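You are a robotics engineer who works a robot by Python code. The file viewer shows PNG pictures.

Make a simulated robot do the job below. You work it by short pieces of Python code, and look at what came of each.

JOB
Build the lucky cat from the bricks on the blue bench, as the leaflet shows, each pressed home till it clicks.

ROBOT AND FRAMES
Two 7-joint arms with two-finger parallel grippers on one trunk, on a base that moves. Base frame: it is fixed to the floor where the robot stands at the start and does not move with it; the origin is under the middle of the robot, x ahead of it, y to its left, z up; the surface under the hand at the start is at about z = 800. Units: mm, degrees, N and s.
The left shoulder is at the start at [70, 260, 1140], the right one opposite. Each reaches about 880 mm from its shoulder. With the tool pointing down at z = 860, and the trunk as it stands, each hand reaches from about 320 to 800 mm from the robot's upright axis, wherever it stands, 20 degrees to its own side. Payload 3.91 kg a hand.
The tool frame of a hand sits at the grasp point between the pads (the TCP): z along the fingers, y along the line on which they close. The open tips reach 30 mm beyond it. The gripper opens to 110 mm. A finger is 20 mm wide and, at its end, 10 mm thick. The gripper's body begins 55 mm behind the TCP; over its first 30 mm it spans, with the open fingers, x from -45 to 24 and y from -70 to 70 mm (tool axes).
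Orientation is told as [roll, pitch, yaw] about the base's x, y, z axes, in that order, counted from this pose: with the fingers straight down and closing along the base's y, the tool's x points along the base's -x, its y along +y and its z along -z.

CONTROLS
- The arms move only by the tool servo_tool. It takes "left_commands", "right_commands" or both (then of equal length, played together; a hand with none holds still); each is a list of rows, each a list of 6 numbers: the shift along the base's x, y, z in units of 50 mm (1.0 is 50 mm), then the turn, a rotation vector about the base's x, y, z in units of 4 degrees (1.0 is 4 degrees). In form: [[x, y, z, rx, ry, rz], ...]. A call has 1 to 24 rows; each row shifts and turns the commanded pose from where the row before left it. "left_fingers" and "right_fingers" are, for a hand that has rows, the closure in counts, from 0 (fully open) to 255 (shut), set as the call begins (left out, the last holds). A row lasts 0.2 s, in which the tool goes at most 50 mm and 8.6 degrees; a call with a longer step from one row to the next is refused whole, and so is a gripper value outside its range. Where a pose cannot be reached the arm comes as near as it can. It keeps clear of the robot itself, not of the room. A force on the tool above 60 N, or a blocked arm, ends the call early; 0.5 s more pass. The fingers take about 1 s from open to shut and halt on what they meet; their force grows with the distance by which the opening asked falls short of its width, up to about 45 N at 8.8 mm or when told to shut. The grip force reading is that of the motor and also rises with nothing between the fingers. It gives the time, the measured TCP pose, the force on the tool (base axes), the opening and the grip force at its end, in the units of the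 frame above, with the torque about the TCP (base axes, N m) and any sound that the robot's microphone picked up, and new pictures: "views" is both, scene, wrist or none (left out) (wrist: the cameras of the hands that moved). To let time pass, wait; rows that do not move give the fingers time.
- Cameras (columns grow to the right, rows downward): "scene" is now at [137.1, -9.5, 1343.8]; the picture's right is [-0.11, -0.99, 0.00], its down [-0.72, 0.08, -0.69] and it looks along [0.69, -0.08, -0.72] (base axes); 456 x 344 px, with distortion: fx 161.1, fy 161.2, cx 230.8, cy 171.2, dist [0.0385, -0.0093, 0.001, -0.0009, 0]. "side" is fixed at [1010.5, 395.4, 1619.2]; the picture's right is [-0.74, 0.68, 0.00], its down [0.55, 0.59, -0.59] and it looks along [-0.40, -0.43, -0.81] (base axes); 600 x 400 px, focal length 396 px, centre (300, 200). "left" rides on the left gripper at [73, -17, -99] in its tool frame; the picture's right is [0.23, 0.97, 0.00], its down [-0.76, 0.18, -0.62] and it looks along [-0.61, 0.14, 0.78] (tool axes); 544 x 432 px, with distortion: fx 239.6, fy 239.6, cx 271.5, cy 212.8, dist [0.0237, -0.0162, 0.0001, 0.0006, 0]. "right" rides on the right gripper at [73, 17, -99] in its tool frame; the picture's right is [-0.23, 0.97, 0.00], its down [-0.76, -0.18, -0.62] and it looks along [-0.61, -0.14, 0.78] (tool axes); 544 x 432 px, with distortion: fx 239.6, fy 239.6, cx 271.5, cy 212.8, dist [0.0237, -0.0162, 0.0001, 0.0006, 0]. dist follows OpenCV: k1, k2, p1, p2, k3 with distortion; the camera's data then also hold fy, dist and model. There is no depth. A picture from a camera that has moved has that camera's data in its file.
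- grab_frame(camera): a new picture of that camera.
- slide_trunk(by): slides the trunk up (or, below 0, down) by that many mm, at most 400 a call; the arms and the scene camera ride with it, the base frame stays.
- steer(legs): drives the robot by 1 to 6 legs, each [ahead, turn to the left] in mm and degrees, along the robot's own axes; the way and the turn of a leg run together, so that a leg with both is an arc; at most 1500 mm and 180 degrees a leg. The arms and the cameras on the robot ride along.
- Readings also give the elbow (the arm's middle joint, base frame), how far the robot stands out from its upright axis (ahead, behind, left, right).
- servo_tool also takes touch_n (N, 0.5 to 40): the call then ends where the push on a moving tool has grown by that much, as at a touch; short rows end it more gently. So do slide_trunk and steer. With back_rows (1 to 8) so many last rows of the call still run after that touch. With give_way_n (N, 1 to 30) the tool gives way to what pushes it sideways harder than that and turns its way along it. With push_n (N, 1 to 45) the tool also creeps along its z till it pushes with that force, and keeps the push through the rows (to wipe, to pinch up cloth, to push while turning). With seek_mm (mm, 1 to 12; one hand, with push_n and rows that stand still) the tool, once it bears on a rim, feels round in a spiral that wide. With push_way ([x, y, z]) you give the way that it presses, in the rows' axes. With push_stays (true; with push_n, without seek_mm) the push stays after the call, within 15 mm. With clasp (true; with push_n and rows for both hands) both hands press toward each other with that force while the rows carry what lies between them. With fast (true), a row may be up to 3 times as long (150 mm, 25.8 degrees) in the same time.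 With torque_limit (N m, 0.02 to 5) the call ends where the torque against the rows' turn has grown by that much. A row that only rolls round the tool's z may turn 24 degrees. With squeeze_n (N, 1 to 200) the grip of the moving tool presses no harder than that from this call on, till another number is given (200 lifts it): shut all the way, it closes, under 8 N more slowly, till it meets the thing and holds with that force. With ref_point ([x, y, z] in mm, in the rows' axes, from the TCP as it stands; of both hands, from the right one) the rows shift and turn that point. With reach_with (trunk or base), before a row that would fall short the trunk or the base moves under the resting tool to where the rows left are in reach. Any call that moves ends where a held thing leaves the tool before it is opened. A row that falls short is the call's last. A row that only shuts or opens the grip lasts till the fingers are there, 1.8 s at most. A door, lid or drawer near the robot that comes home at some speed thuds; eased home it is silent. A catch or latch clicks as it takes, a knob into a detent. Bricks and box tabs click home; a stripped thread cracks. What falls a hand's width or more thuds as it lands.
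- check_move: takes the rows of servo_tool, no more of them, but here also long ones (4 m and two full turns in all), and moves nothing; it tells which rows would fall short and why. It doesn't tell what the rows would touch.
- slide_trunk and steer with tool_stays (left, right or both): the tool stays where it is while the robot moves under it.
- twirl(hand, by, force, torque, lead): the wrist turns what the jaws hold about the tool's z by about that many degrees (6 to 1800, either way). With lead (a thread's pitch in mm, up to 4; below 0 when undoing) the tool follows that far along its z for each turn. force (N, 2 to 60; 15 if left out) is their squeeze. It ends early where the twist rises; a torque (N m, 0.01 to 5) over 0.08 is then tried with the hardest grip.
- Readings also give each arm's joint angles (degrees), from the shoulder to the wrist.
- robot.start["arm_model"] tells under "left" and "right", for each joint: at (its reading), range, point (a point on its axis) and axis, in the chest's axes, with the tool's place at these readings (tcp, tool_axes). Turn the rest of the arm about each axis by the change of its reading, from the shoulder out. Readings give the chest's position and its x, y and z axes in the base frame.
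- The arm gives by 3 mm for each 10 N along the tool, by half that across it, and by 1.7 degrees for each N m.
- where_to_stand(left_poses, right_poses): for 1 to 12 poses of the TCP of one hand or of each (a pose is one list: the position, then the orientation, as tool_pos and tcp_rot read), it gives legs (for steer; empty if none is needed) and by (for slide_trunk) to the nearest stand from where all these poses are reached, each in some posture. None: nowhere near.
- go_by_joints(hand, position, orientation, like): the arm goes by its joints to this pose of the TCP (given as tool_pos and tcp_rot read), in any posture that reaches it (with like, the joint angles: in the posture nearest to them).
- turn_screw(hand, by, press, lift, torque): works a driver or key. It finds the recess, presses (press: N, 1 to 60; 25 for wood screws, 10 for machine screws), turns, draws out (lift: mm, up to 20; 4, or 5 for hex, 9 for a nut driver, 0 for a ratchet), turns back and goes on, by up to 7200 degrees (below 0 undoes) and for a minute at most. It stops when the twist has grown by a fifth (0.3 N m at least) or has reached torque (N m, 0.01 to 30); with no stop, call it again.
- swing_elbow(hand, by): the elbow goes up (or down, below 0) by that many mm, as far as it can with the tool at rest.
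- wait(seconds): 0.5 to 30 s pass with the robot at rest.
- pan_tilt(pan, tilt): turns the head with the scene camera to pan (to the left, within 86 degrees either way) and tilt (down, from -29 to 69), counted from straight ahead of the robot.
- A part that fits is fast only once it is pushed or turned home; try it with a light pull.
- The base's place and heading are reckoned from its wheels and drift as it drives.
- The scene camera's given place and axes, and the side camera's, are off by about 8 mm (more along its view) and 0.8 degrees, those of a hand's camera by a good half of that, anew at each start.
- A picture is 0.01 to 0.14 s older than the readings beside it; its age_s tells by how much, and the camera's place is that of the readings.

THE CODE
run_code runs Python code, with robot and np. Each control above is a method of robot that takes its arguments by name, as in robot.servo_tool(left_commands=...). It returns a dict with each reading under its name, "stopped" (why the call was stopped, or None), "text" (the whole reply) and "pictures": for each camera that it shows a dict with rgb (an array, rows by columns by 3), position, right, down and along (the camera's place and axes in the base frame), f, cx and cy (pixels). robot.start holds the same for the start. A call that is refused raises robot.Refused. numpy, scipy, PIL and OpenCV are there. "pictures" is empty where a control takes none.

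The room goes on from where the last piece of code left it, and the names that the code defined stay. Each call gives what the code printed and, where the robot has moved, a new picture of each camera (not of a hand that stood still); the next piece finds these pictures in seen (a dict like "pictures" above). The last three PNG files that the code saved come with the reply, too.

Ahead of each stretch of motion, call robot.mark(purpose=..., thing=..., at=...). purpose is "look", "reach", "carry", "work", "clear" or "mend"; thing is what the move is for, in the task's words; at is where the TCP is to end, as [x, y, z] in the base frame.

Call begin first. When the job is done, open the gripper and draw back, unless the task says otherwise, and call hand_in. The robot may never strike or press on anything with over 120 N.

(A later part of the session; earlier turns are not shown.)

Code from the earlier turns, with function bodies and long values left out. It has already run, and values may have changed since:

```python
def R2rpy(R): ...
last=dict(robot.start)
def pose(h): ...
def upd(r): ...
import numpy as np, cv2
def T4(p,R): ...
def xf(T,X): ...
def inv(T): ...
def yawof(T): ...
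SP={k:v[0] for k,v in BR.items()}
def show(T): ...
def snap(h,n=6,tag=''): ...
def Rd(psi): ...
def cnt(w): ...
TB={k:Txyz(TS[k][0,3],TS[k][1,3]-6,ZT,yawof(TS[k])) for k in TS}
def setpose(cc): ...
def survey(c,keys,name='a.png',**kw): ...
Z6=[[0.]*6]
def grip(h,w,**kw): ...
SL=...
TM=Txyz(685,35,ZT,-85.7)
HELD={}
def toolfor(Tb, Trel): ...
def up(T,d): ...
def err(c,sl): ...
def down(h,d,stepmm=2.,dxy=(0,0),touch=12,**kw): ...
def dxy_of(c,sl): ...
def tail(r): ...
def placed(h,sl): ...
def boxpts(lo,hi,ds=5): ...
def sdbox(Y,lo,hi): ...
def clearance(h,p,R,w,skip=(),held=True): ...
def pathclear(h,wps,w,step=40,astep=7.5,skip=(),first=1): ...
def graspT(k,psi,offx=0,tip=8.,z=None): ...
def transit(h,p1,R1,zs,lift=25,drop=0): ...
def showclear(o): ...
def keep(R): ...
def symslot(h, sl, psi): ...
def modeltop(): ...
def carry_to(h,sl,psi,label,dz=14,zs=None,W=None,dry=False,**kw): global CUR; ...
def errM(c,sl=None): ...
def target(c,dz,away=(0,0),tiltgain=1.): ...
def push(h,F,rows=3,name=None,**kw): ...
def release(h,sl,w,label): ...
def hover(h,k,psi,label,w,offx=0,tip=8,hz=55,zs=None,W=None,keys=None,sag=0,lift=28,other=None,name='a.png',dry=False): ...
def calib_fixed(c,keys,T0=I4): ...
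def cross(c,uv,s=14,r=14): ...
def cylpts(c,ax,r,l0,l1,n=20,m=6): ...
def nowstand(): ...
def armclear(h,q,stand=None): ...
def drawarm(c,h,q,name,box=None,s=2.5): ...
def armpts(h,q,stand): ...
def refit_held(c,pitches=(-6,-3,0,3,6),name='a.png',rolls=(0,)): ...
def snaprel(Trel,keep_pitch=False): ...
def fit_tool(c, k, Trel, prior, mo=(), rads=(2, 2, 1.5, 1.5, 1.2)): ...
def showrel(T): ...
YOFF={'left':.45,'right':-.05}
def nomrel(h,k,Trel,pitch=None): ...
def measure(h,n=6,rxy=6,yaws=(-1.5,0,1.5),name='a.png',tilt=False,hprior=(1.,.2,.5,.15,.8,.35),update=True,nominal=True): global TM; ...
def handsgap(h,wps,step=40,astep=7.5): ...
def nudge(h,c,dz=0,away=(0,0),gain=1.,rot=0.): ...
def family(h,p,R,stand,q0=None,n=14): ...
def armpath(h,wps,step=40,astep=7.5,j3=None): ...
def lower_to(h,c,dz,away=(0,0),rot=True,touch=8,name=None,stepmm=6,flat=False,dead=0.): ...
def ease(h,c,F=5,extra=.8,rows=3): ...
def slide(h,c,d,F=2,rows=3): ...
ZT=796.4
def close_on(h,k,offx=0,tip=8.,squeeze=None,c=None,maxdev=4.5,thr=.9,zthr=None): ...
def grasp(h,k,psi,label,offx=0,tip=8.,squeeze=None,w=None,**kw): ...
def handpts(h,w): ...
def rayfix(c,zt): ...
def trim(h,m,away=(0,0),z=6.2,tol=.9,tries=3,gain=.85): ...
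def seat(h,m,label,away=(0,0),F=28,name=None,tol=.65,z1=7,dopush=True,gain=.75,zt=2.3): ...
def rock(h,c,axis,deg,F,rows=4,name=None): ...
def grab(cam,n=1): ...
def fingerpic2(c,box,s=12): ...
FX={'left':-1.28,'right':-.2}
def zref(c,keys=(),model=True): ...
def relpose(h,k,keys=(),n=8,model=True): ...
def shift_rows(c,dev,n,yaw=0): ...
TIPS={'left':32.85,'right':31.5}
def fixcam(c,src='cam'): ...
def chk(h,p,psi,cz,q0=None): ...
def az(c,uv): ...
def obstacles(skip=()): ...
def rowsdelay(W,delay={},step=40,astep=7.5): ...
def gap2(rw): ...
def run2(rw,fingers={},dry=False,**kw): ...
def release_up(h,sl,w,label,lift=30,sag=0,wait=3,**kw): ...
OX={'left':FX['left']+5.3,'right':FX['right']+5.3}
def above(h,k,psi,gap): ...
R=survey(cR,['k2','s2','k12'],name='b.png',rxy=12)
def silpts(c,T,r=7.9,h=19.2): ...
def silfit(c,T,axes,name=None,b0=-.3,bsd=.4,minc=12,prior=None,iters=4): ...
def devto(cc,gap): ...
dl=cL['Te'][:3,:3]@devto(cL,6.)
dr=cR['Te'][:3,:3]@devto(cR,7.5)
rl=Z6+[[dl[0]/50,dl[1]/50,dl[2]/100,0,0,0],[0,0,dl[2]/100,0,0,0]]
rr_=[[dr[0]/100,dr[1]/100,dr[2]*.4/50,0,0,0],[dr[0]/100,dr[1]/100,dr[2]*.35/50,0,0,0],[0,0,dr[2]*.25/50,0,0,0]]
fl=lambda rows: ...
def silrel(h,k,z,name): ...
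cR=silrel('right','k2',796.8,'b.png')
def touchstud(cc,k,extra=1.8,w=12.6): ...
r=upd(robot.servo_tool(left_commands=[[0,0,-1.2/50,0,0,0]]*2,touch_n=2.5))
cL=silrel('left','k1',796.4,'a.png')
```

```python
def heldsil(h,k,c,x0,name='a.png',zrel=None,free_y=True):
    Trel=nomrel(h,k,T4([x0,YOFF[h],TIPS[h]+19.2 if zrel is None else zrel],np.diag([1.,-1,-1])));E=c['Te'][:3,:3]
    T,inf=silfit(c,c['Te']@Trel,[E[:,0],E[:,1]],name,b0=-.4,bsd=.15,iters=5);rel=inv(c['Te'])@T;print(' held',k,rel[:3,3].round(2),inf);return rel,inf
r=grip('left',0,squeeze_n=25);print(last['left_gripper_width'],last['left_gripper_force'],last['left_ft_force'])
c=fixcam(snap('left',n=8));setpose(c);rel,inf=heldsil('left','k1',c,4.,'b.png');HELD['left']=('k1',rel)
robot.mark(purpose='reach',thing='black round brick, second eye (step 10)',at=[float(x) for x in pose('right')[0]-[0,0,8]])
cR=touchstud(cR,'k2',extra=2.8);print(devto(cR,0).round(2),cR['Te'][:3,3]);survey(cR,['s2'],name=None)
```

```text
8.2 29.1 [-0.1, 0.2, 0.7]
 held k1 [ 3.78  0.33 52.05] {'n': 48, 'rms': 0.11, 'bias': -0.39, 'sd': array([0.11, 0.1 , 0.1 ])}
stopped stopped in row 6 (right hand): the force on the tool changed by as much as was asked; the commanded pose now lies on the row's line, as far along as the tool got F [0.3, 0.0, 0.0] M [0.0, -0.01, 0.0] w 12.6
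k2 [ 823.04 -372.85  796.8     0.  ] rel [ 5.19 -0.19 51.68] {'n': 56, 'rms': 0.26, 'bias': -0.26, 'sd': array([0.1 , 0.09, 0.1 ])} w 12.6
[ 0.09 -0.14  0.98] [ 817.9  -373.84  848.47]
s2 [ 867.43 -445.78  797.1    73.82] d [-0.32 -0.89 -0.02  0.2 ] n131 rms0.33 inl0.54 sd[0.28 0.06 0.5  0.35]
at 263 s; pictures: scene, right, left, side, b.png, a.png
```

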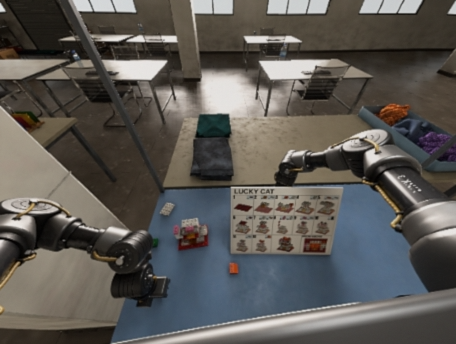

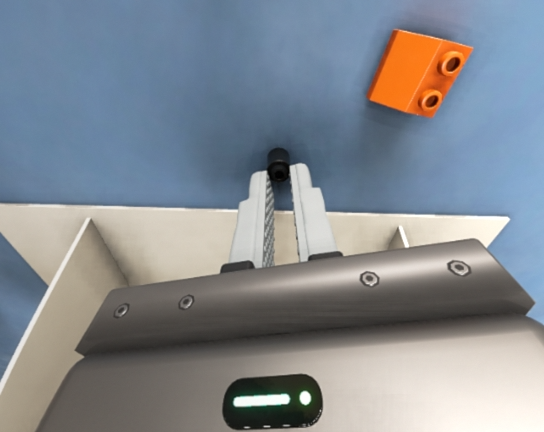

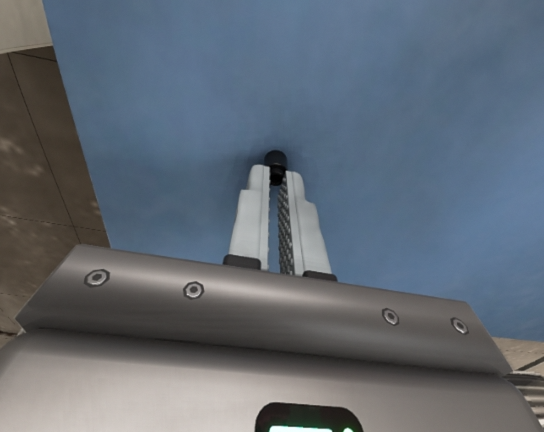

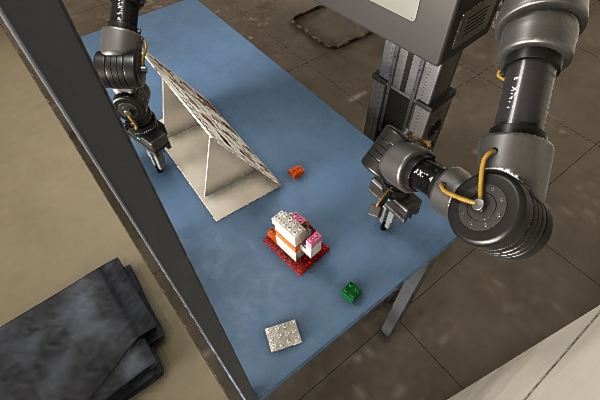

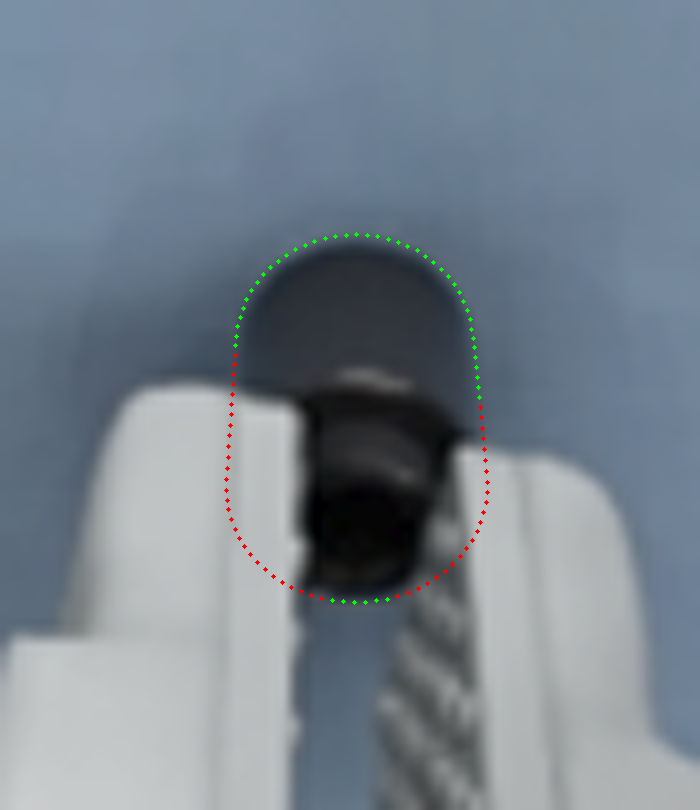

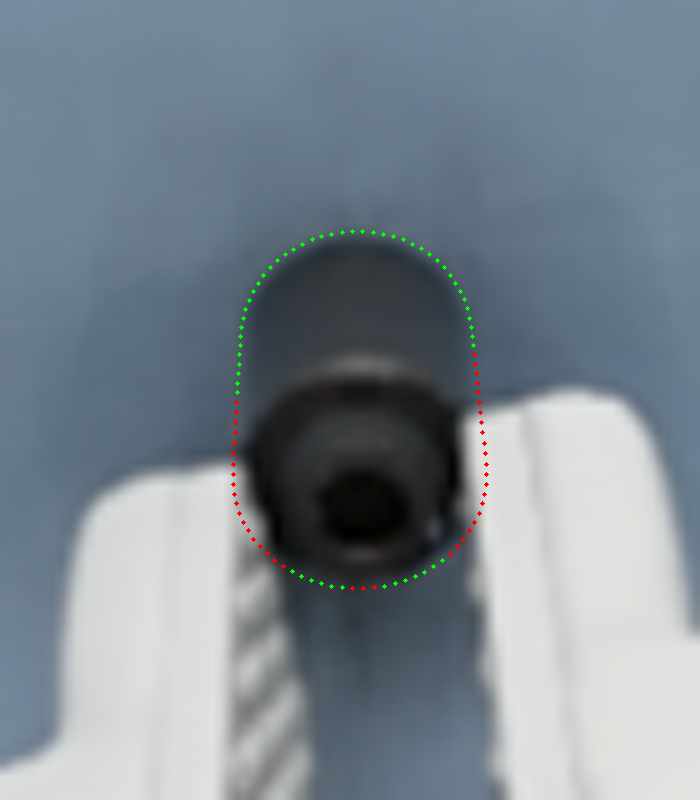

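```python
TIPS['right']=32.3
r=grip('right',0,squeeze_n=25);print(last['right_gripper_width'],last['right_gripper_force'],last['right_ft_force'])
c=fixcam(snap('right',n=8));setpose(c);rel,inf=heldsil('right','k2',c,5.2,'b.png');HELD['right']=('k2',rel)
_fit_tool=fit_tool
def fit_tool(c,k,Trel,prior,mo=(),**kw):
    if SP[k][2]!='r': return _fit_tool(c,k,Trel,prior,mo,**kw)
    h=c['hand'];T0=HELD[h][1]
    try: heldsil(h,k,c,T0[0,3],'c.png',zrel=T0[2,3])
    except Exception as e: print('sil',e)
    return c['Te']@T0,dict(n=0,rms=0.,inl=1.,sd=np.zeros(3))
psiE1=yawof(TM)-135;CUR=symslot('left','E1',psiE1);k,Trel=HELD['left'];p_,R_t=toolfor(up(TM@CUR,30),Trel);print(p_,R2rpy(R_t))
pL,RL=pose('left');pR,RR=pose('right')
WL=[(pL+[3,0,28],RL),(np.array([580,125,955.]),Rd(-200)),(p_+[-18,8,12],Rd(psiE1+2)),(p_,R_t)]
WR=[(pR+[4,0,26],RR),(np.array([860,-330,915.]),Rd(-170)),(np.array([888,-200,955.]),Rd(-163)),(np.array([890,-135,975.]),Rd(-158))]
showclear(pathclear('left',WL,10));print(armpath('left',WL));showclear(pathclear('right',WR,10));print(armpath('right',WR))
print('seat',clearance('left',p_-[0,0,30],R_t,9.6,held=False))
rw,n=rowsdelay({'left':WL,'right':WR});print(gap2(rw));run2(rw,dry=True)
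```

```text
8.0 27.8 [0.3, 0.2, -0.1]
 held k2 [ 5.29 -0.12 51.5 ] {'n': 44, 'rms': 0.15, 'bias': -0.38, 'sd': array([0.14, 0.1 , 0.11])}
[693.88  73.83 968.75] [ -0.     0.   136.23]
91 96 96 100 106 114 103 92 75 59 45 34 27 19 12(h:Ms16) 6(h:Ms16)
('278 274 269 264 238 213 191 178', array([  87.,   22., -110.,  113.,  -72.,  -11.,  -44.]))
32 34 42 50 52 54 53 52 52 52 53 54 53 53 54 59 62 64
('24j6 42 66 75 84 93 101 106 109', array([  90.,   -8., -126.,   47.,  -62.,   24.,  -51.]))
seat {'finger': (-0.6, 'Ms16'), 'body': (80.5, 'Ms16')}
[427, 425, 396, 343, 281, 220, 160, 118, 106]
9 every row is in reach
at 264 s; pictures: scene, right, side, b.png
```

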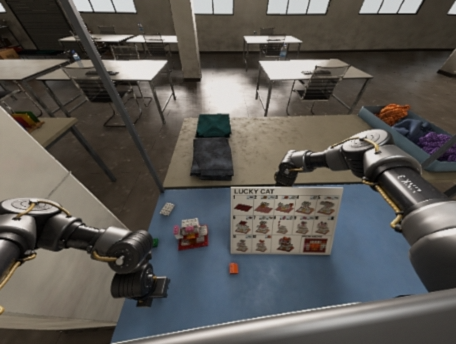

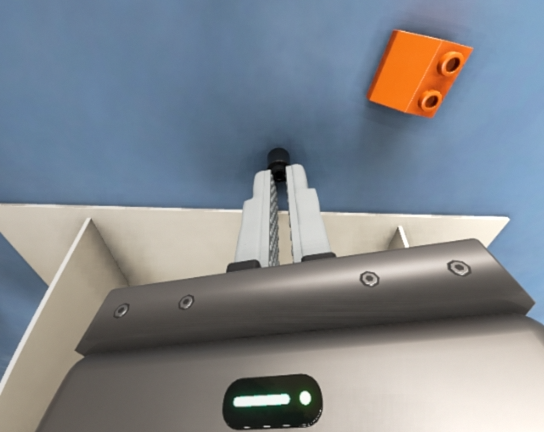

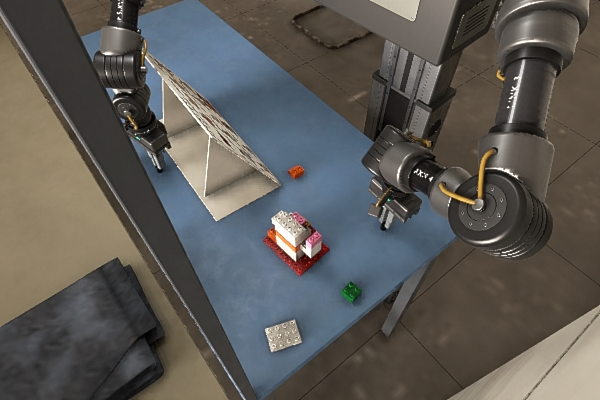

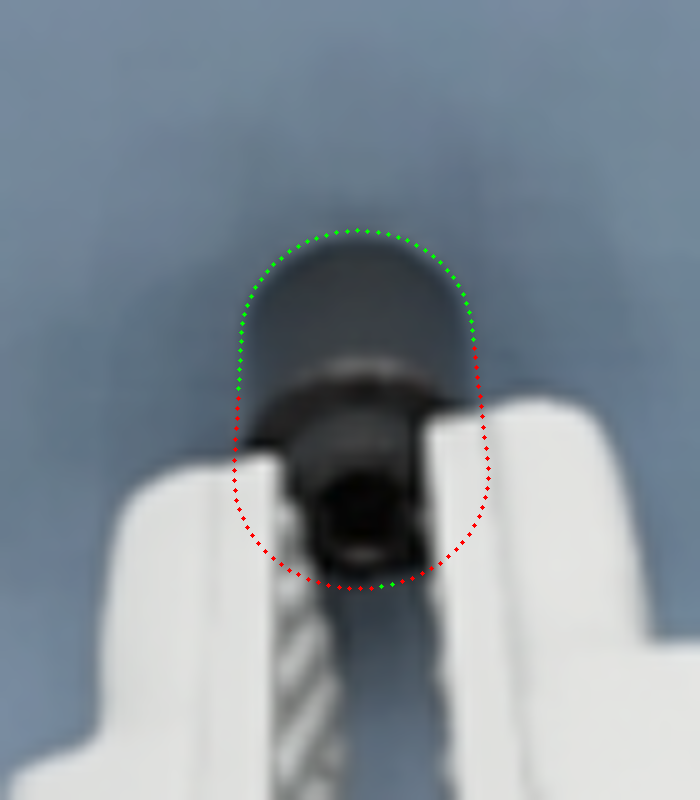

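```python
robot.mark(purpose='carry',thing='black round brick, first eye (step 10)',at=[float(x) for x in p_-[0,0,30]])
r=run2(rw);print(last['left_gripper_width'],last['right_gripper_width'],last['left_gripper_force'],last['right_gripper_force'])
m=measure('left',rxy=6,name='a.png');print(errM(m))
```

```text
8.2 8.0 29.6 28.1
 held k1 [ 3.6   0.13 52.05] {'n': 17, 'rms': 0.41, 'bias': -0.45, 'sd': array([0.19, 0.2 , 0.14])}
 held k1 [ 3.78  0.33 52.05 -0.   -0.   -0.25] n0 rms0.00 inl1.00 sd[0. 0. 0.]
 model [706.14  46.89 795.87 -88.4 ] n1897 rms0.35 inl0.64 sd[0.04 0.04 0.15 0.05] Te [696.5  74.  968.6] [ -0.2  -0.1 136.2]
[-0.67  1.53 31.07  0.03  0.19 -0.36]
at 266 s; pictures: scene, right, left, side, c.png, a.png
```

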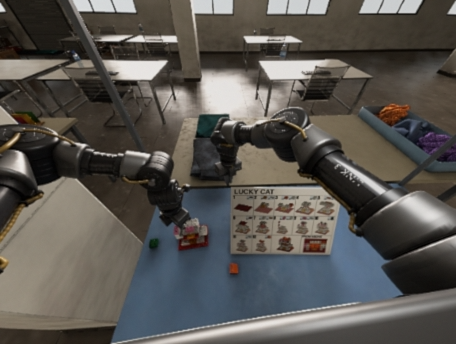

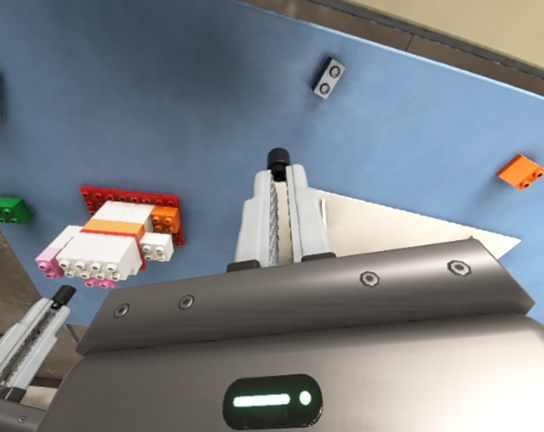

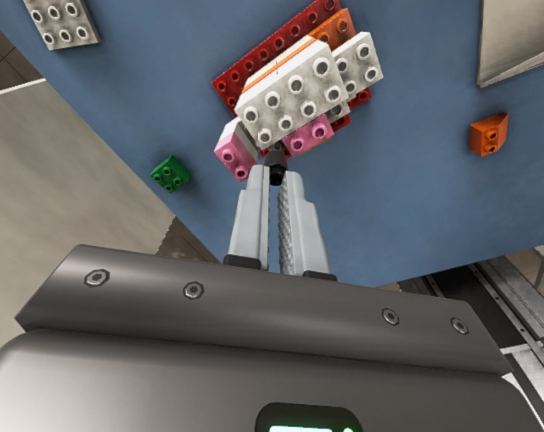

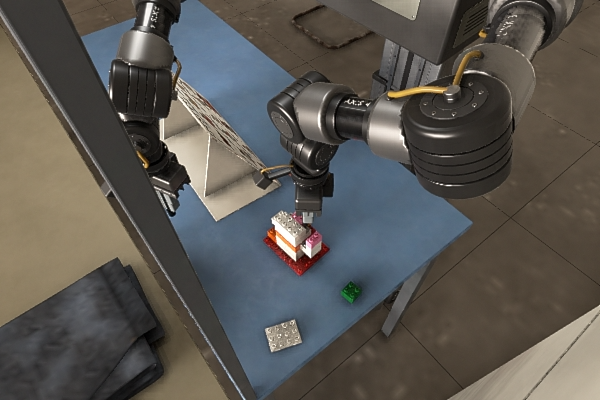

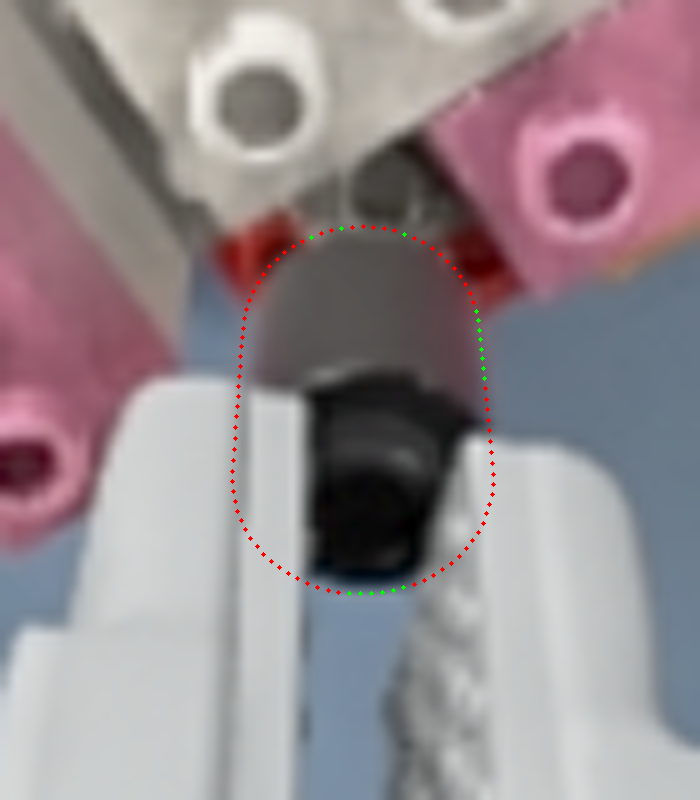

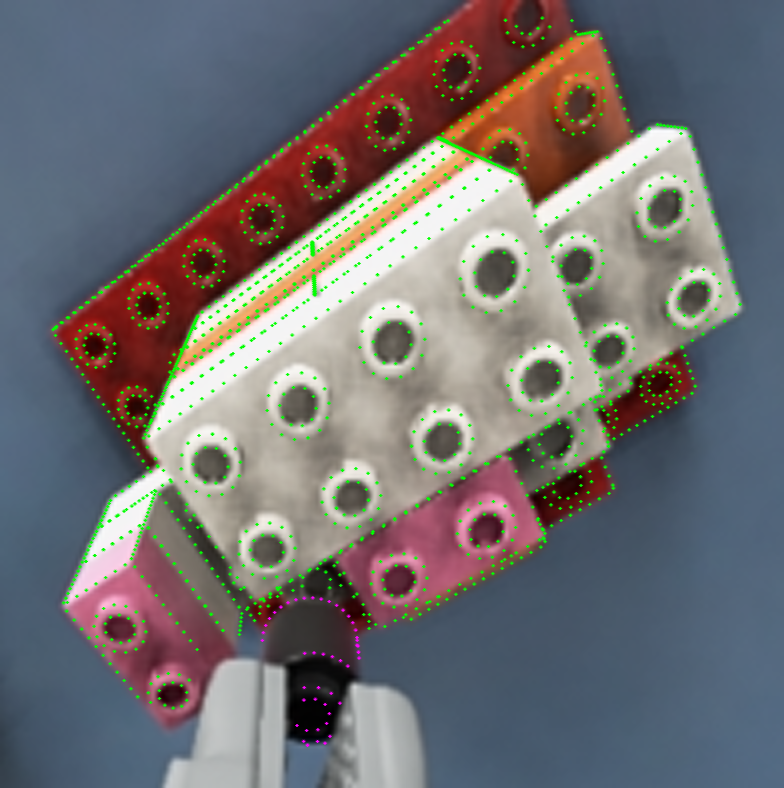

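```python
m=seat('left',m,'black round brick, first eye (step 10)',away=(-1.4,-1.4),F=10,name='a.png')
```

```text
lower: stopped None F [0.0, 0.6, -0.5] None
 held k1 [ 3.28 -0.12 52.05] {'n': 24, 'rms': 0.84, 'bias': -0.53, 'sd': array([0.19, 0.23, 0.14])}
 held k1 [ 3.78  0.33 52.05 -0.   -0.   -0.25] n0 rms0.00 inl1.00 sd[0. 0. 0.]
 model [705.58  45.97 796.51 -88.44] n1731 rms0.34 inl0.67 sd[0.03 0.03 0.13 0.05] Te [694.   73.6 944.3] [ -0.   -0.  136.3]
err [-1.1  -0.41  6.17 -0.    0.04 -0.28]
lower: stopped None F [0.0, -0.2, 1.0] None
 held k1 [ 3.06 -1.18 52.05] {'n': 20, 'rms': 1.34, 'bias': -0.43, 'sd': array([0.23, 0.29, 0.15])}
 held k1 [ 3.78  0.33 52.05 -0.   -0.   -0.25] n0 rms0.00 inl1.00 sd[0. 0. 0.]
 model [706.92  47.13 796.66 -88.24] n1731 rms0.35 inl0.65 sd[0.03 0.03 0.12 0.05] Te [695.6  73.7 941.6] [ -0.1  -0.  136.3]
err [-0.07 -0.1   3.28  0.04  0.04 -0.48]
if seated in the lead-in [-0.03 -0.04  3.4 ]  if on the tops [0.23 0.4  4.3 ]
push: heard click stopped None F [-0.1, 0.3, 5.2] M [-0.01, 0.01, -0.01] heard: click
 held k1 [ 2.88 -1.66 52.05] {'n': 17, 'rms': 1.32, 'bias': -0.42, 'sd': array([0.27, 0.26, 0.15])}
 held k1 [ 3.78  0.33 52.05 -0.   -0.   -0.25] n0 rms0.00 inl1.00 sd[0. 0. 0.]
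 model [706.02  46.1  797.09 -88.16] n1710 rms0.36 inl0.64 sd[0.04 0.03 0.12 0.05] Te [694.7  72.5 938.8] [ -0.2  -0.1 136.4]
err [ 0.04 -0.02  0.03  0.04  0.18 -0.45]
at 269 s; pictures: scene, left, side, c.png, a.png
```

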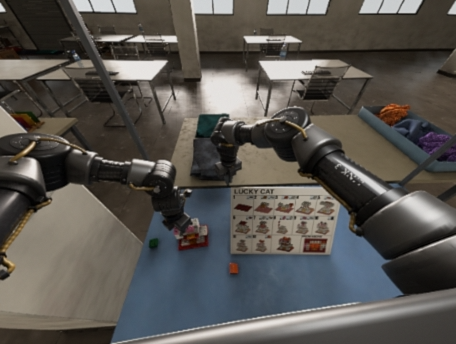

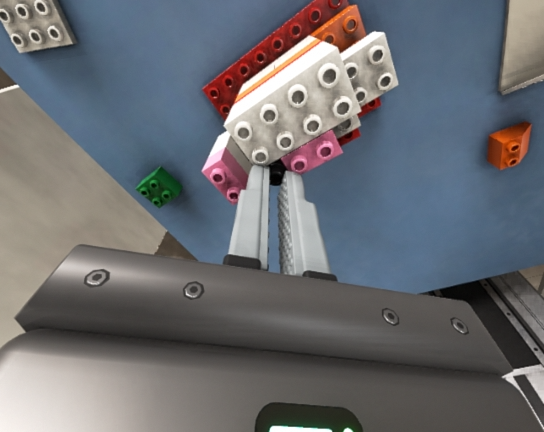

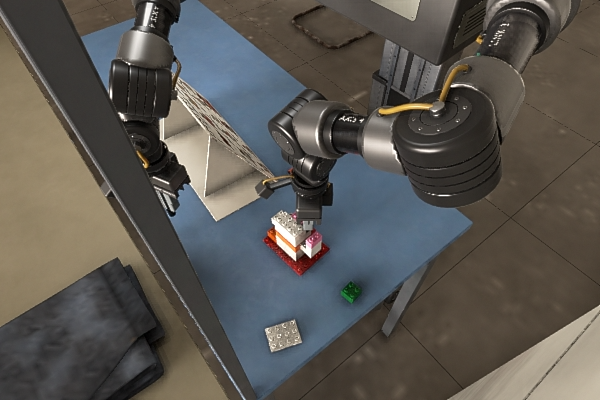

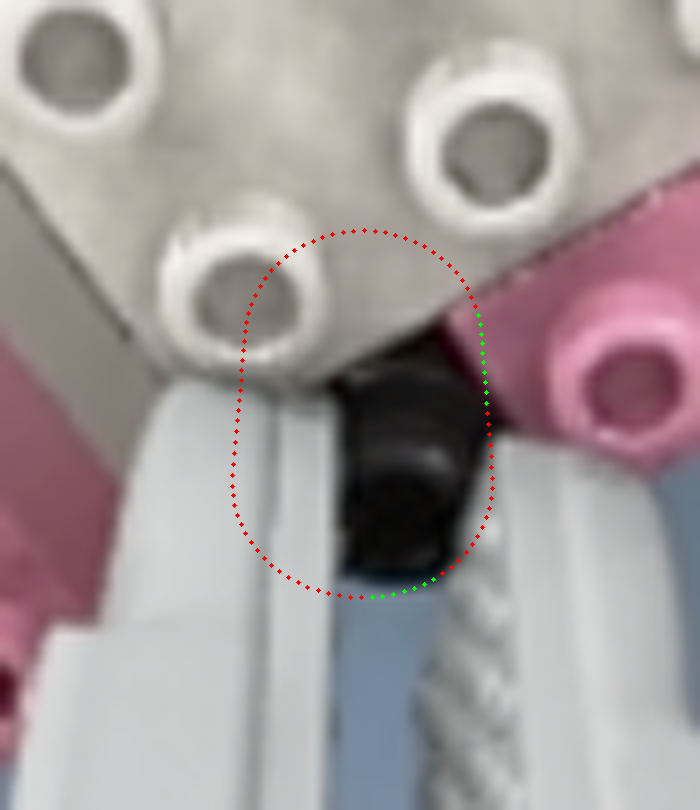

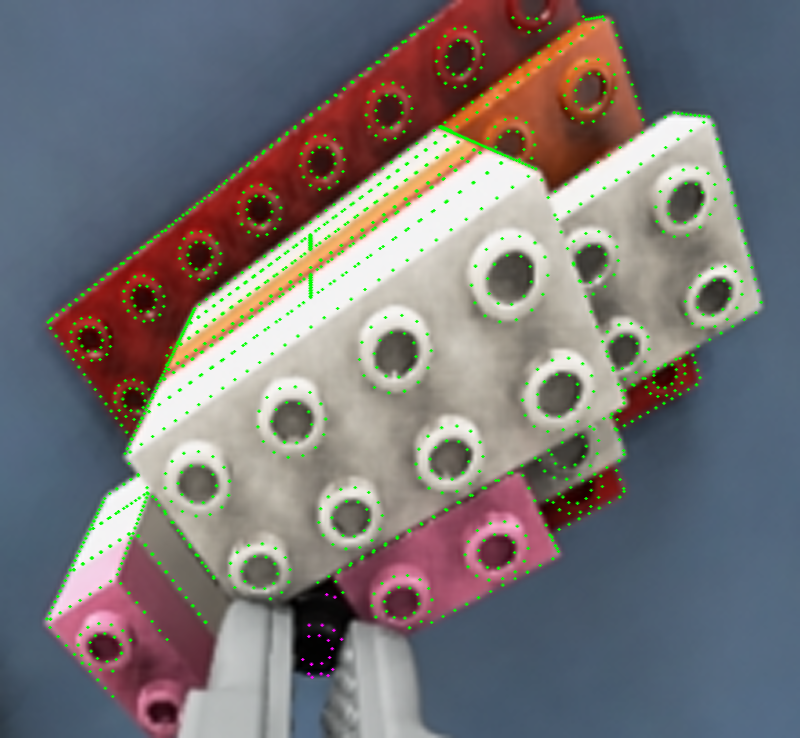

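```python
placed('left','E1');p,_=pose('left')
robot.mark(purpose='clear',thing='black round brick, first eye (step 10)',at=[float(p[0]),float(p[1]),float(p[2]+25)])
r=upd(robot.servo_tool(left_commands=fl([[0,0,1.2/50,0,0,0]]+Z6*2+[[0,0,8/50,0,0,0],[0,0,16/50,0,0,0]]),left_fingers=int(round(cnt(12.8))),squeeze_n=200))
print(r['stopped'],r.get('heard'),last['left_gripper_width'],last['left_ft_force'])
m=measure('left',rxy=3,name='a.png')
psiE2=yawof(TM)-45;CUR=symslot('right','E2',psiE2);k,Trel=HELD['right'];p_,R_t=toolfor(up(TM@CUR,30),Trel);print(p_,R2rpy(R_t))
pg,Rg,psi=graspT('w34',-204,FX['left'],3,z=ZT)
WL=[(np.array([740,135,972.]),Rd(-218)),(np.array([835,178,915.]),Rd(-206)),(pg+[0,0,48],Rg)]
WR=[(np.array([850,-55,985.]),Rd(-150)),(p_+[22,-8,14],Rd(psiE2-2)),(p_,R_t)]
showclear(pathclear('left',WL,68));print(armpath('left',WL));showclear(pathclear('right',WR,10));print(armpath('right',WR))
rw,n=rowsdelay({'left':WL,'right':WR},{'right':3});print(gap2(rw));run2(rw,dry=True)
print(clearance('left',pg,Rg,68,skip=['w34']))
```

```text
None None 13.5 [-0.2, 0.3, -1.6]
 model [705.79  45.29 796.91 -88.16] n1906 rms0.34 inl0.65 sd[0.04 0.04 0.14 0.05] Te [694.8  73.3 962.3] [ -0.1   0.1 136.3]
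[695.03  17.11 968.01] [   0.      0.   -133.16]
22 22 24 27 28 30 27 34 46 61 74 59 51 43 40 36
('188 213 230 235 245 261 271 273', array([  80.,   18., -119.,   57.,  -57.,    8.,  -71.]))
62 60 60 60 58 58 49 41 34 32 36 24 18 15 11(h:Ms17) 6(h:Ms16)
('103 98 99 94 97 110 126 130', array([  90.,  -18., -116.,   79.,  -65.,    5.,  -39.]))
[112, 132, 147, 135, 118, 84, 95, 71, 69, 82, 79]
11 every row is in reach
{'finger': (77.1, 'post'), 'body': (36.4, 'post')}
at 271 s; pictures: scene, left, side, a.png
```

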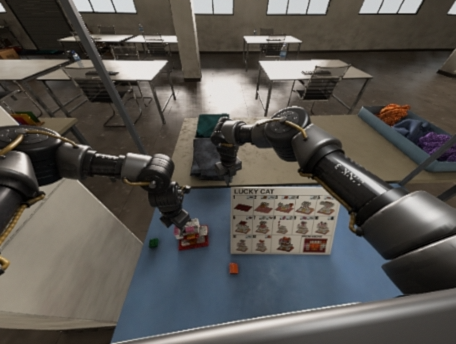

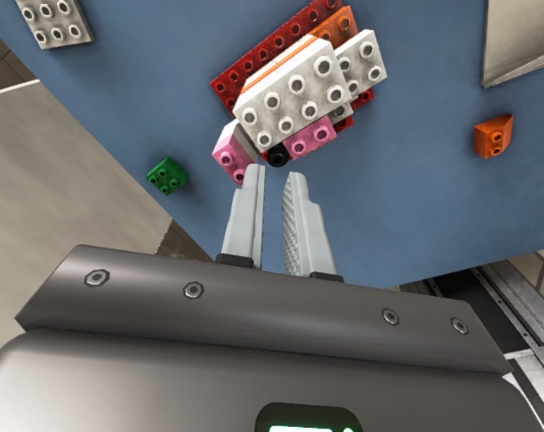

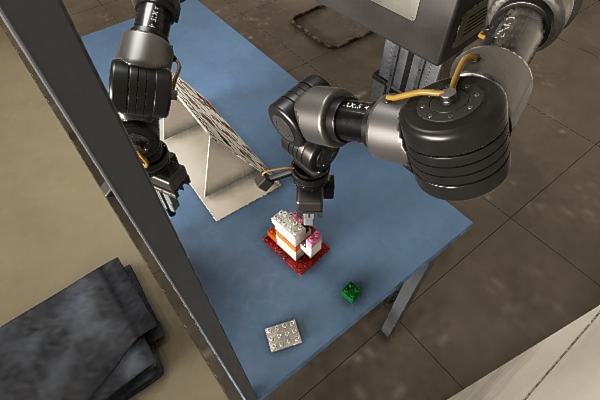

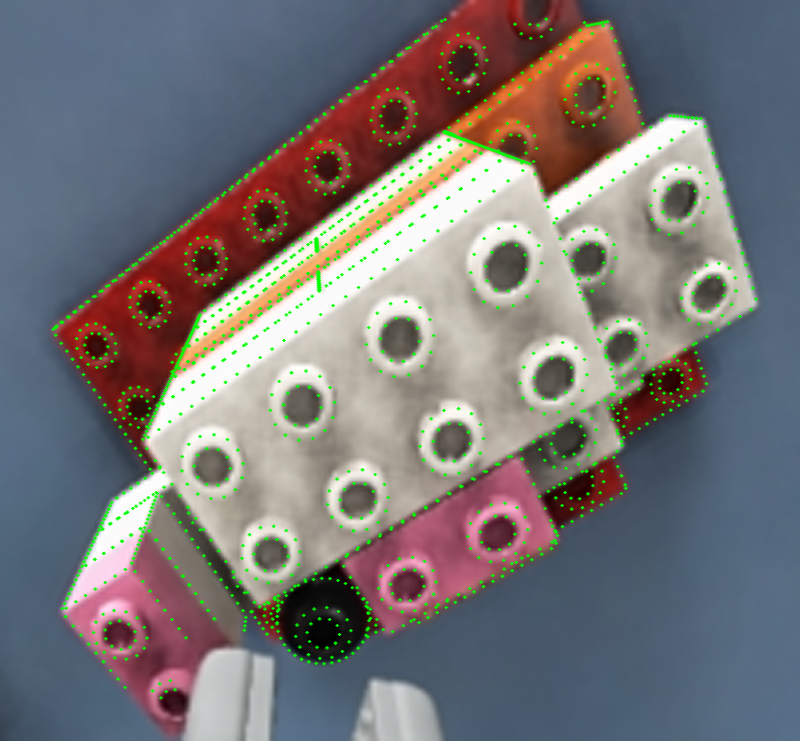

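```python
robot.mark(purpose='carry',thing='black round brick, second eye (step 10)',at=[float(x) for x in p_-[0,0,30]])
r=run2(rw,fingers={'left':cnt(68)});print(last['left_gripper_width'],last['right_gripper_width'],last['right_gripper_force'])
c=fixcam(snap('left'));setpose(c);keep(survey(c,['w34'],name='b.png'))
m=measure('right',rxy=6,name='a.png');print(errM(m))
```

```text
68.5 8.0 28.7
w34 [868.32 186.24 799.26 -24.33] d [-0.4   2.18  1.89 -0.15] n434 rms0.40 inl0.63 sd[0.2  0.08 0.43 0.2 ]
 held k2 [ 5.51 -0.22 51.5 ] {'n': 29, 'rms': 1.14, 'bias': -0.4, 'sd': array([0.17, 0.17, 0.12])}
 held k2 [ 5.29 -0.12 51.5   0.   -0.   -0.05] n0 rms0.00 inl1.00 sd[0. 0. 0.]
 model [703.38  43.46 798.27 -88.42] n1924 rms0.34 inl0.63 sd[0.04 0.04 0.16 0.05] Te [695.3  16.5 968.2] [  -0.4   -0.2 -133. ]
[-1.22  2.47 28.78 -0.41  0.14  0.37]
at 273 s; pictures: scene, right, left, side, b.png, c.png, a.png
```

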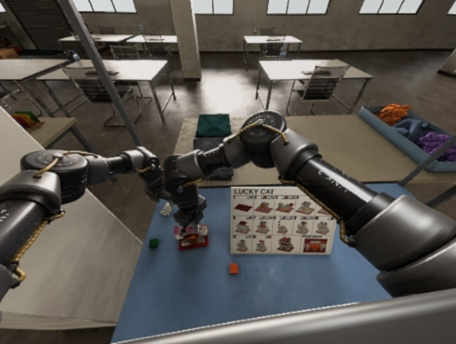

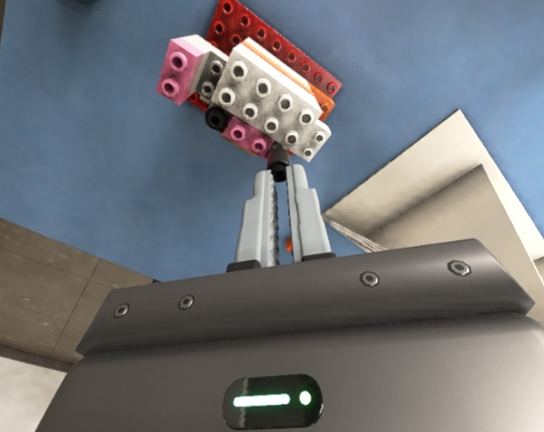

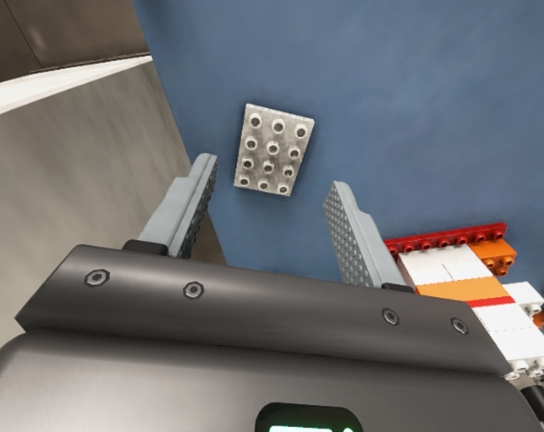

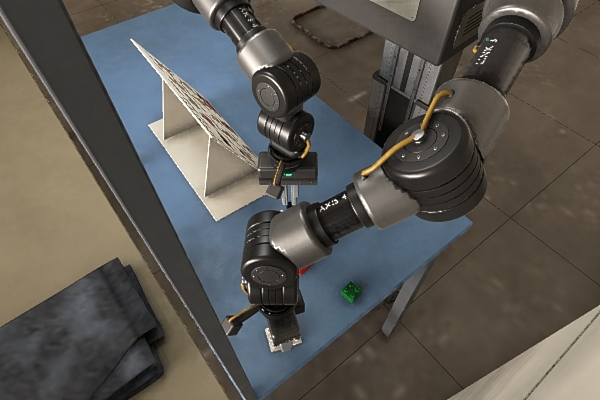

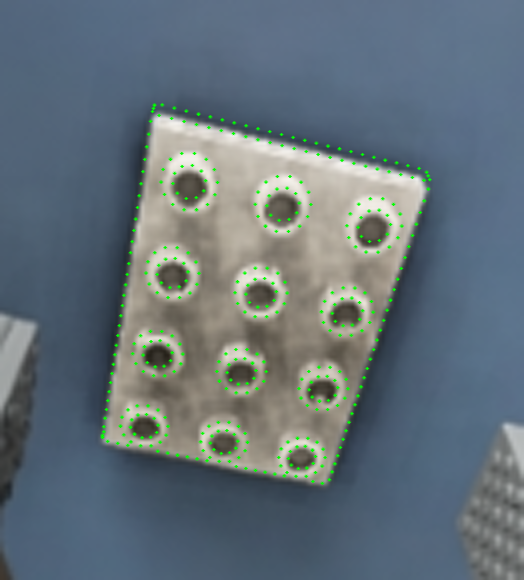

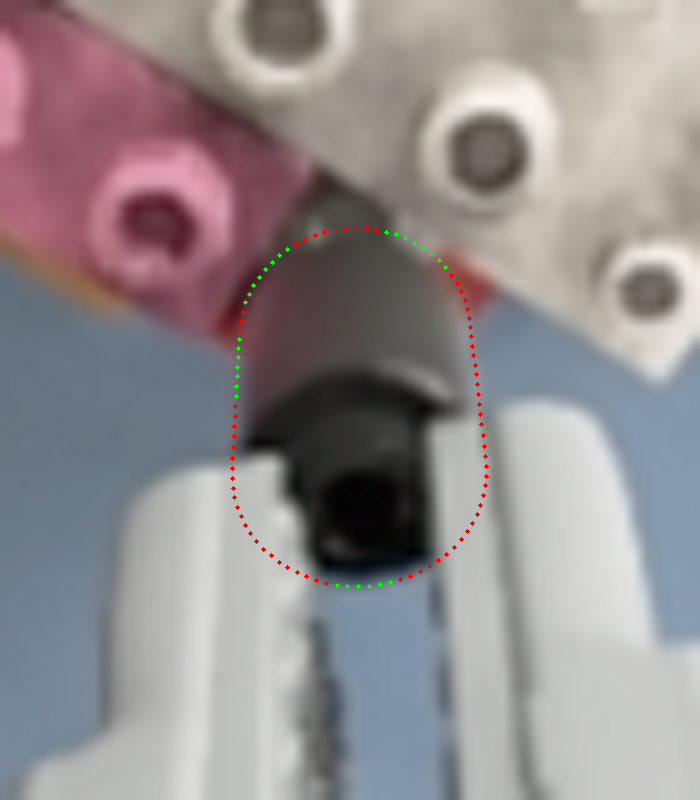

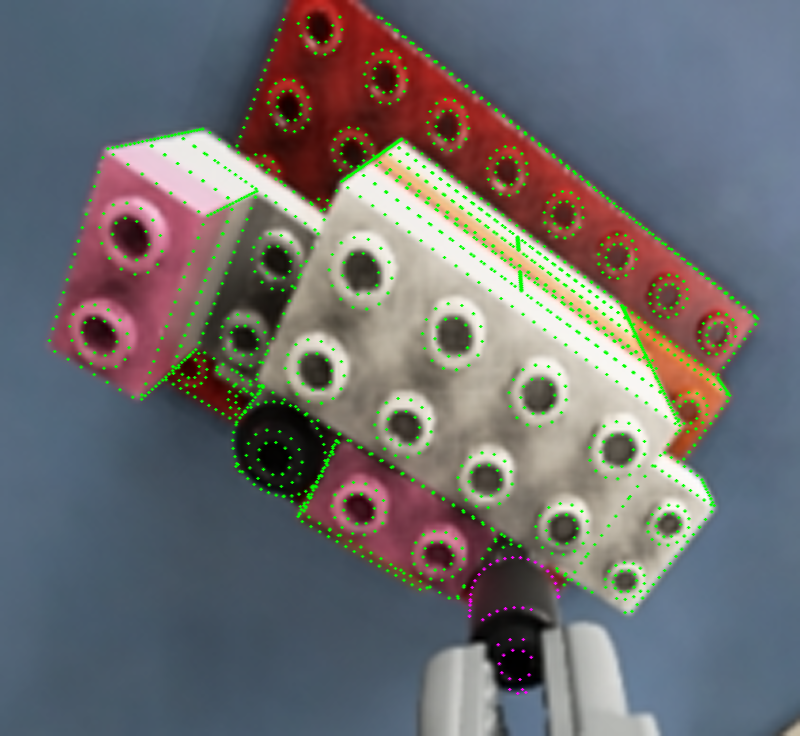

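```python
m=seat('right',m,'black round brick, second eye (step 10)',away=(1.4,-1.4),F=10,name='a.png')
```

```text
lower: stopped None F [0.1, 1.0, -0.1] None
 held k2 [ 5.15 -0.72 51.5 ] {'n': 48, 'rms': 0.83, 'bias': -0.6, 'sd': array([0.14, 0.12, 0.1 ])}
 held k2 [ 5.29 -0.12 51.5   0.    0.   -0.05] n0 rms0.00 inl1.00 sd[0. 0. 0.]
 model [704.46  43.26 795.76 -88.43] n1854 rms0.34 inl0.63 sd[0.03 0.03 0.13 0.05] Te [691.3  14.4 943.7] [  -0.     0.1 -133.1]
err [ 0.55 -2.25  6.85  0.03  0.09  0.3 ]
lower: stopped None F [0.0, 0.2, -0.7] None
 held k2 [ 4.96  0.5  51.5 ] {'n': 41, 'rms': 1.02, 'bias': -0.58, 'sd': array([0.17, 0.14, 0.11])}
 held k2 [ 5.29 -0.12 51.5   0.   -0.   -0.05] n0 rms0.00 inl1.00 sd[0. 0. 0.]
 model [704.79  44.48 796.18 -88.44] n1855 rms0.33 inl0.63 sd[0.03 0.03 0.13 0.05] Te [692.9  15.8 943.8] [   0.     0.1 -133.1]
err [ 0.45 -0.97  6.56  0.1   0.08  0.33]
lower: stopped None F [0.8, 0.2, 2.3] None
 held k2 [ 5.31  0.15 51.5 ] {'n': 14, 'rms': 0.86, 'bias': -0.47, 'sd': array([0.23, 0.29, 0.14])}
 held k2 [ 5.29 -0.12 51.5   0.   -0.   -0.05] n0 rms0.00 inl1.00 sd[0. 0. 0.]
 model [704.12  43.82 796.79 -88.33] n1853 rms0.33 inl0.63 sd[0.03 0.03 0.13 0.05] Te [693.5  15.7 941.3] [   0.     0.1 -133.1]
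err [-0.04  0.24  3.4   0.09  0.03  0.24]
if seated in the lead-in [-0.04  0.24  3.4 ]  if on the tops [-0.32  0.65  4.3 ]
push: heard click stopped None F [-0.8, -0.5, 7.4] M [0.0, 0.01, 0.01] heard: click
 held k2 [ 4.87  1.85 51.5 ] {'n': 12, 'rms': 0.79, 'bias': -0.42, 'sd': array([0.28, 0.38, 0.15])}
 held k2 [ 5.29 -0.12 51.5  -0.   -0.   -0.05] n0 rms0.00 inl1.00 sd[0. 0. 0.]
 model [704.55  43.56 796.01 -88.28] n1835 rms0.33 inl0.64 sd[0.03 0.03 0.13 0.05] Te [694.1  15.3 937.6] [   0.     0.1 -133. ]
err [0.   0.35 0.49 0.06 0.06 0.25]
at 277 s; pictures: scene, right, side, c.png, a.png
```

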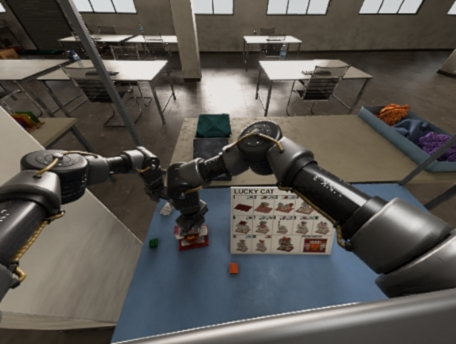

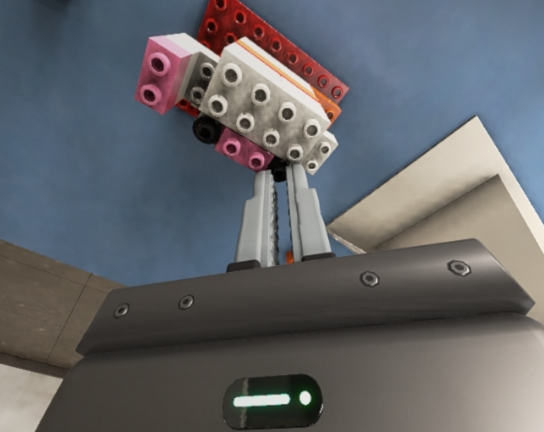

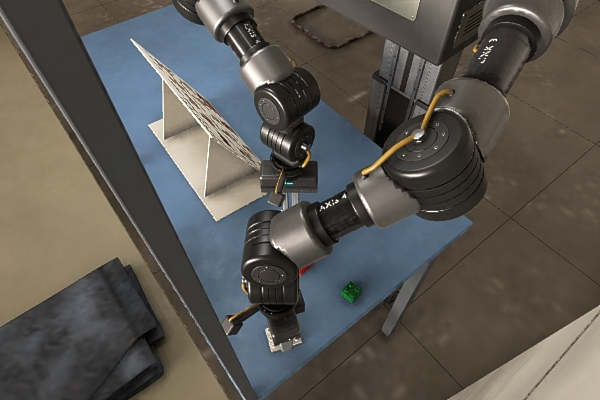

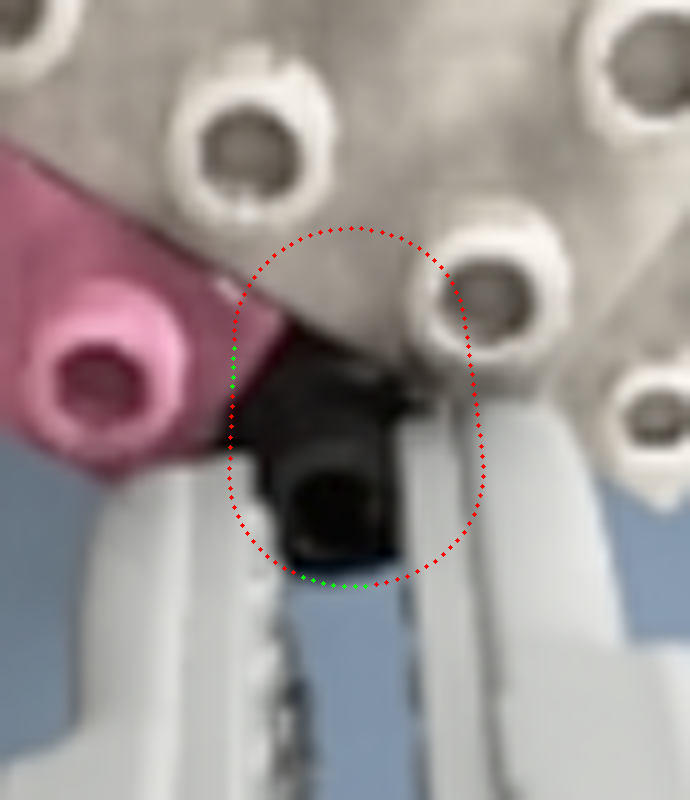

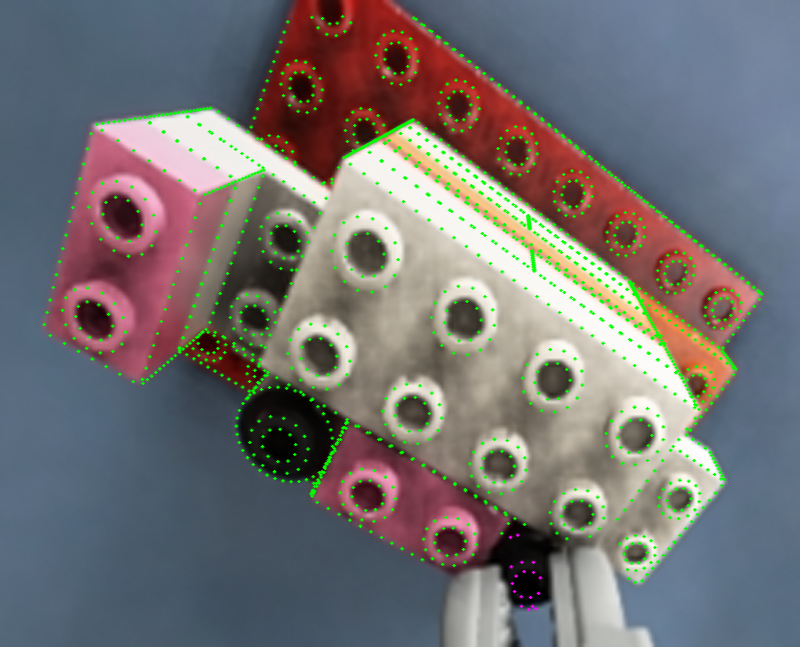

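```python
placed('right','E2');p,_=pose('right')
robot.mark(purpose='clear',thing='black round brick, second eye (step 10)',at=[float(p[0]),float(p[1]),float(p[2]+25)])
r=upd(robot.servo_tool(right_commands=fl([[0,0,1.8/50,0,0,0]]+Z6*2+[[0,0,8/50,0,0,0],[0,0,16/50,0,0,0]]),right_fingers=int(round(cnt(12.8))),squeeze_n=200))
print(r['stopped'],r.get('heard'),last['right_gripper_width'],last['right_ft_force'])
m=measure('right',rxy=3,name='a.png')
S0=nowstand();print(S0)
e1=xf(TM@SL['EAR1'],[0,0,39]);e2=xf(TM@SL['EAR2'],[0,0,39]);print(e1,e2,show(TB['s1']),show(TB['s2']))
for h,nm,p,psi in[('right','EAR1',e1,-88.3),('right','EAR1+',e1+[0,0,25],-88.3),('right','EAR2',e2,-88.3),('right','s1',[558,-121,835],-94),('right','s2',[868,-445,835],-106),('left','s1',[558,-121,835],-94),('left','s1',[558,-121,835],-274),('left','EAR1',e1,-268.3)]:
    print(h,nm,psi,chk(h,p,psi,S0[3]))
```

```text
None None 13.2 [0.0, 0.5, 0.5]
 model [704.49  44.35 796.2  -88.52] n1974 rms0.35 inl0.61 sd[0.04 0.04 0.15 0.05] Te [694.   14.9 960.5] [   0.     0.2 -133.1]
(258.9, -77.9, -0.0, 1343.7)
[704.08  60.34 950.4 ] [704.91  28.35 950.4 ] [ 559.07 -120.57  795.93  -93.92] [ 867.75 -444.89  797.12   73.62]
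right EAR1 -88.3 (0.2, array([  77.,  -23., -100.,   58.,  -80.,   -8., -100.]), {'j6': 156, 'j5': 198, 'fore': 167, 'elbow': 143, 'upper': 183})
right EAR1+ -88.3 (0.3, array([  83.,  -23., -104.,   64.,  -77.,   -1.,  -95.]), {'j6': 166, 'j5': 223, 'fore': 194, 'elbow': 175, 'upper': 206})
right EAR2 -88.3 (0.1, array([  92.,  -22., -125.,   75.,  -55.,   11.,  -82.]), {'j6': 130, 'j5': 193, 'fore': 186, 'elbow': 212, 'upper': 242})
right s1 -94 (0.0, array([  77.,   -7., -134.,  108.,  -52.,  -25.,  -64.]), {'j6': 106, 'j5': 113, 'fore': 117, 'elbow': 103, 'upper': 144})
right s2 -106 (0.2, array([  80.,   21., -144.,   52.,  -35.,   23., -116.]), {'j6': 83, 'j5': 57, 'fore': 63, 'elbow': 124, 'upper': 155})
left s1 -94 (179.7, array([  59.,  -23., -147.,  119.,  -84.,  -72., -172.]), {'j6': 253, 'j5': 251, 'fore': 192, 'elbow': 168, 'upper': 224})
left s1 -274 (0.0, array([  68.,  -13., -120.,   94.,  -67.,  -23.,  -76.]), {'j6': 117, 'j5': 117, 'fore': 129, 'elbow': 206, 'upper': 233})
left EAR1 -268.3 (0.1, array([ 101.,    8., -140.,  110.,  -41.,   -4.,  -83.]), {'j6': 157, 'j5': 203, 'fore': 244, 'elbow': 424, 'upper': 430})
at 279 s; pictures: scene, right, side, a.png
```

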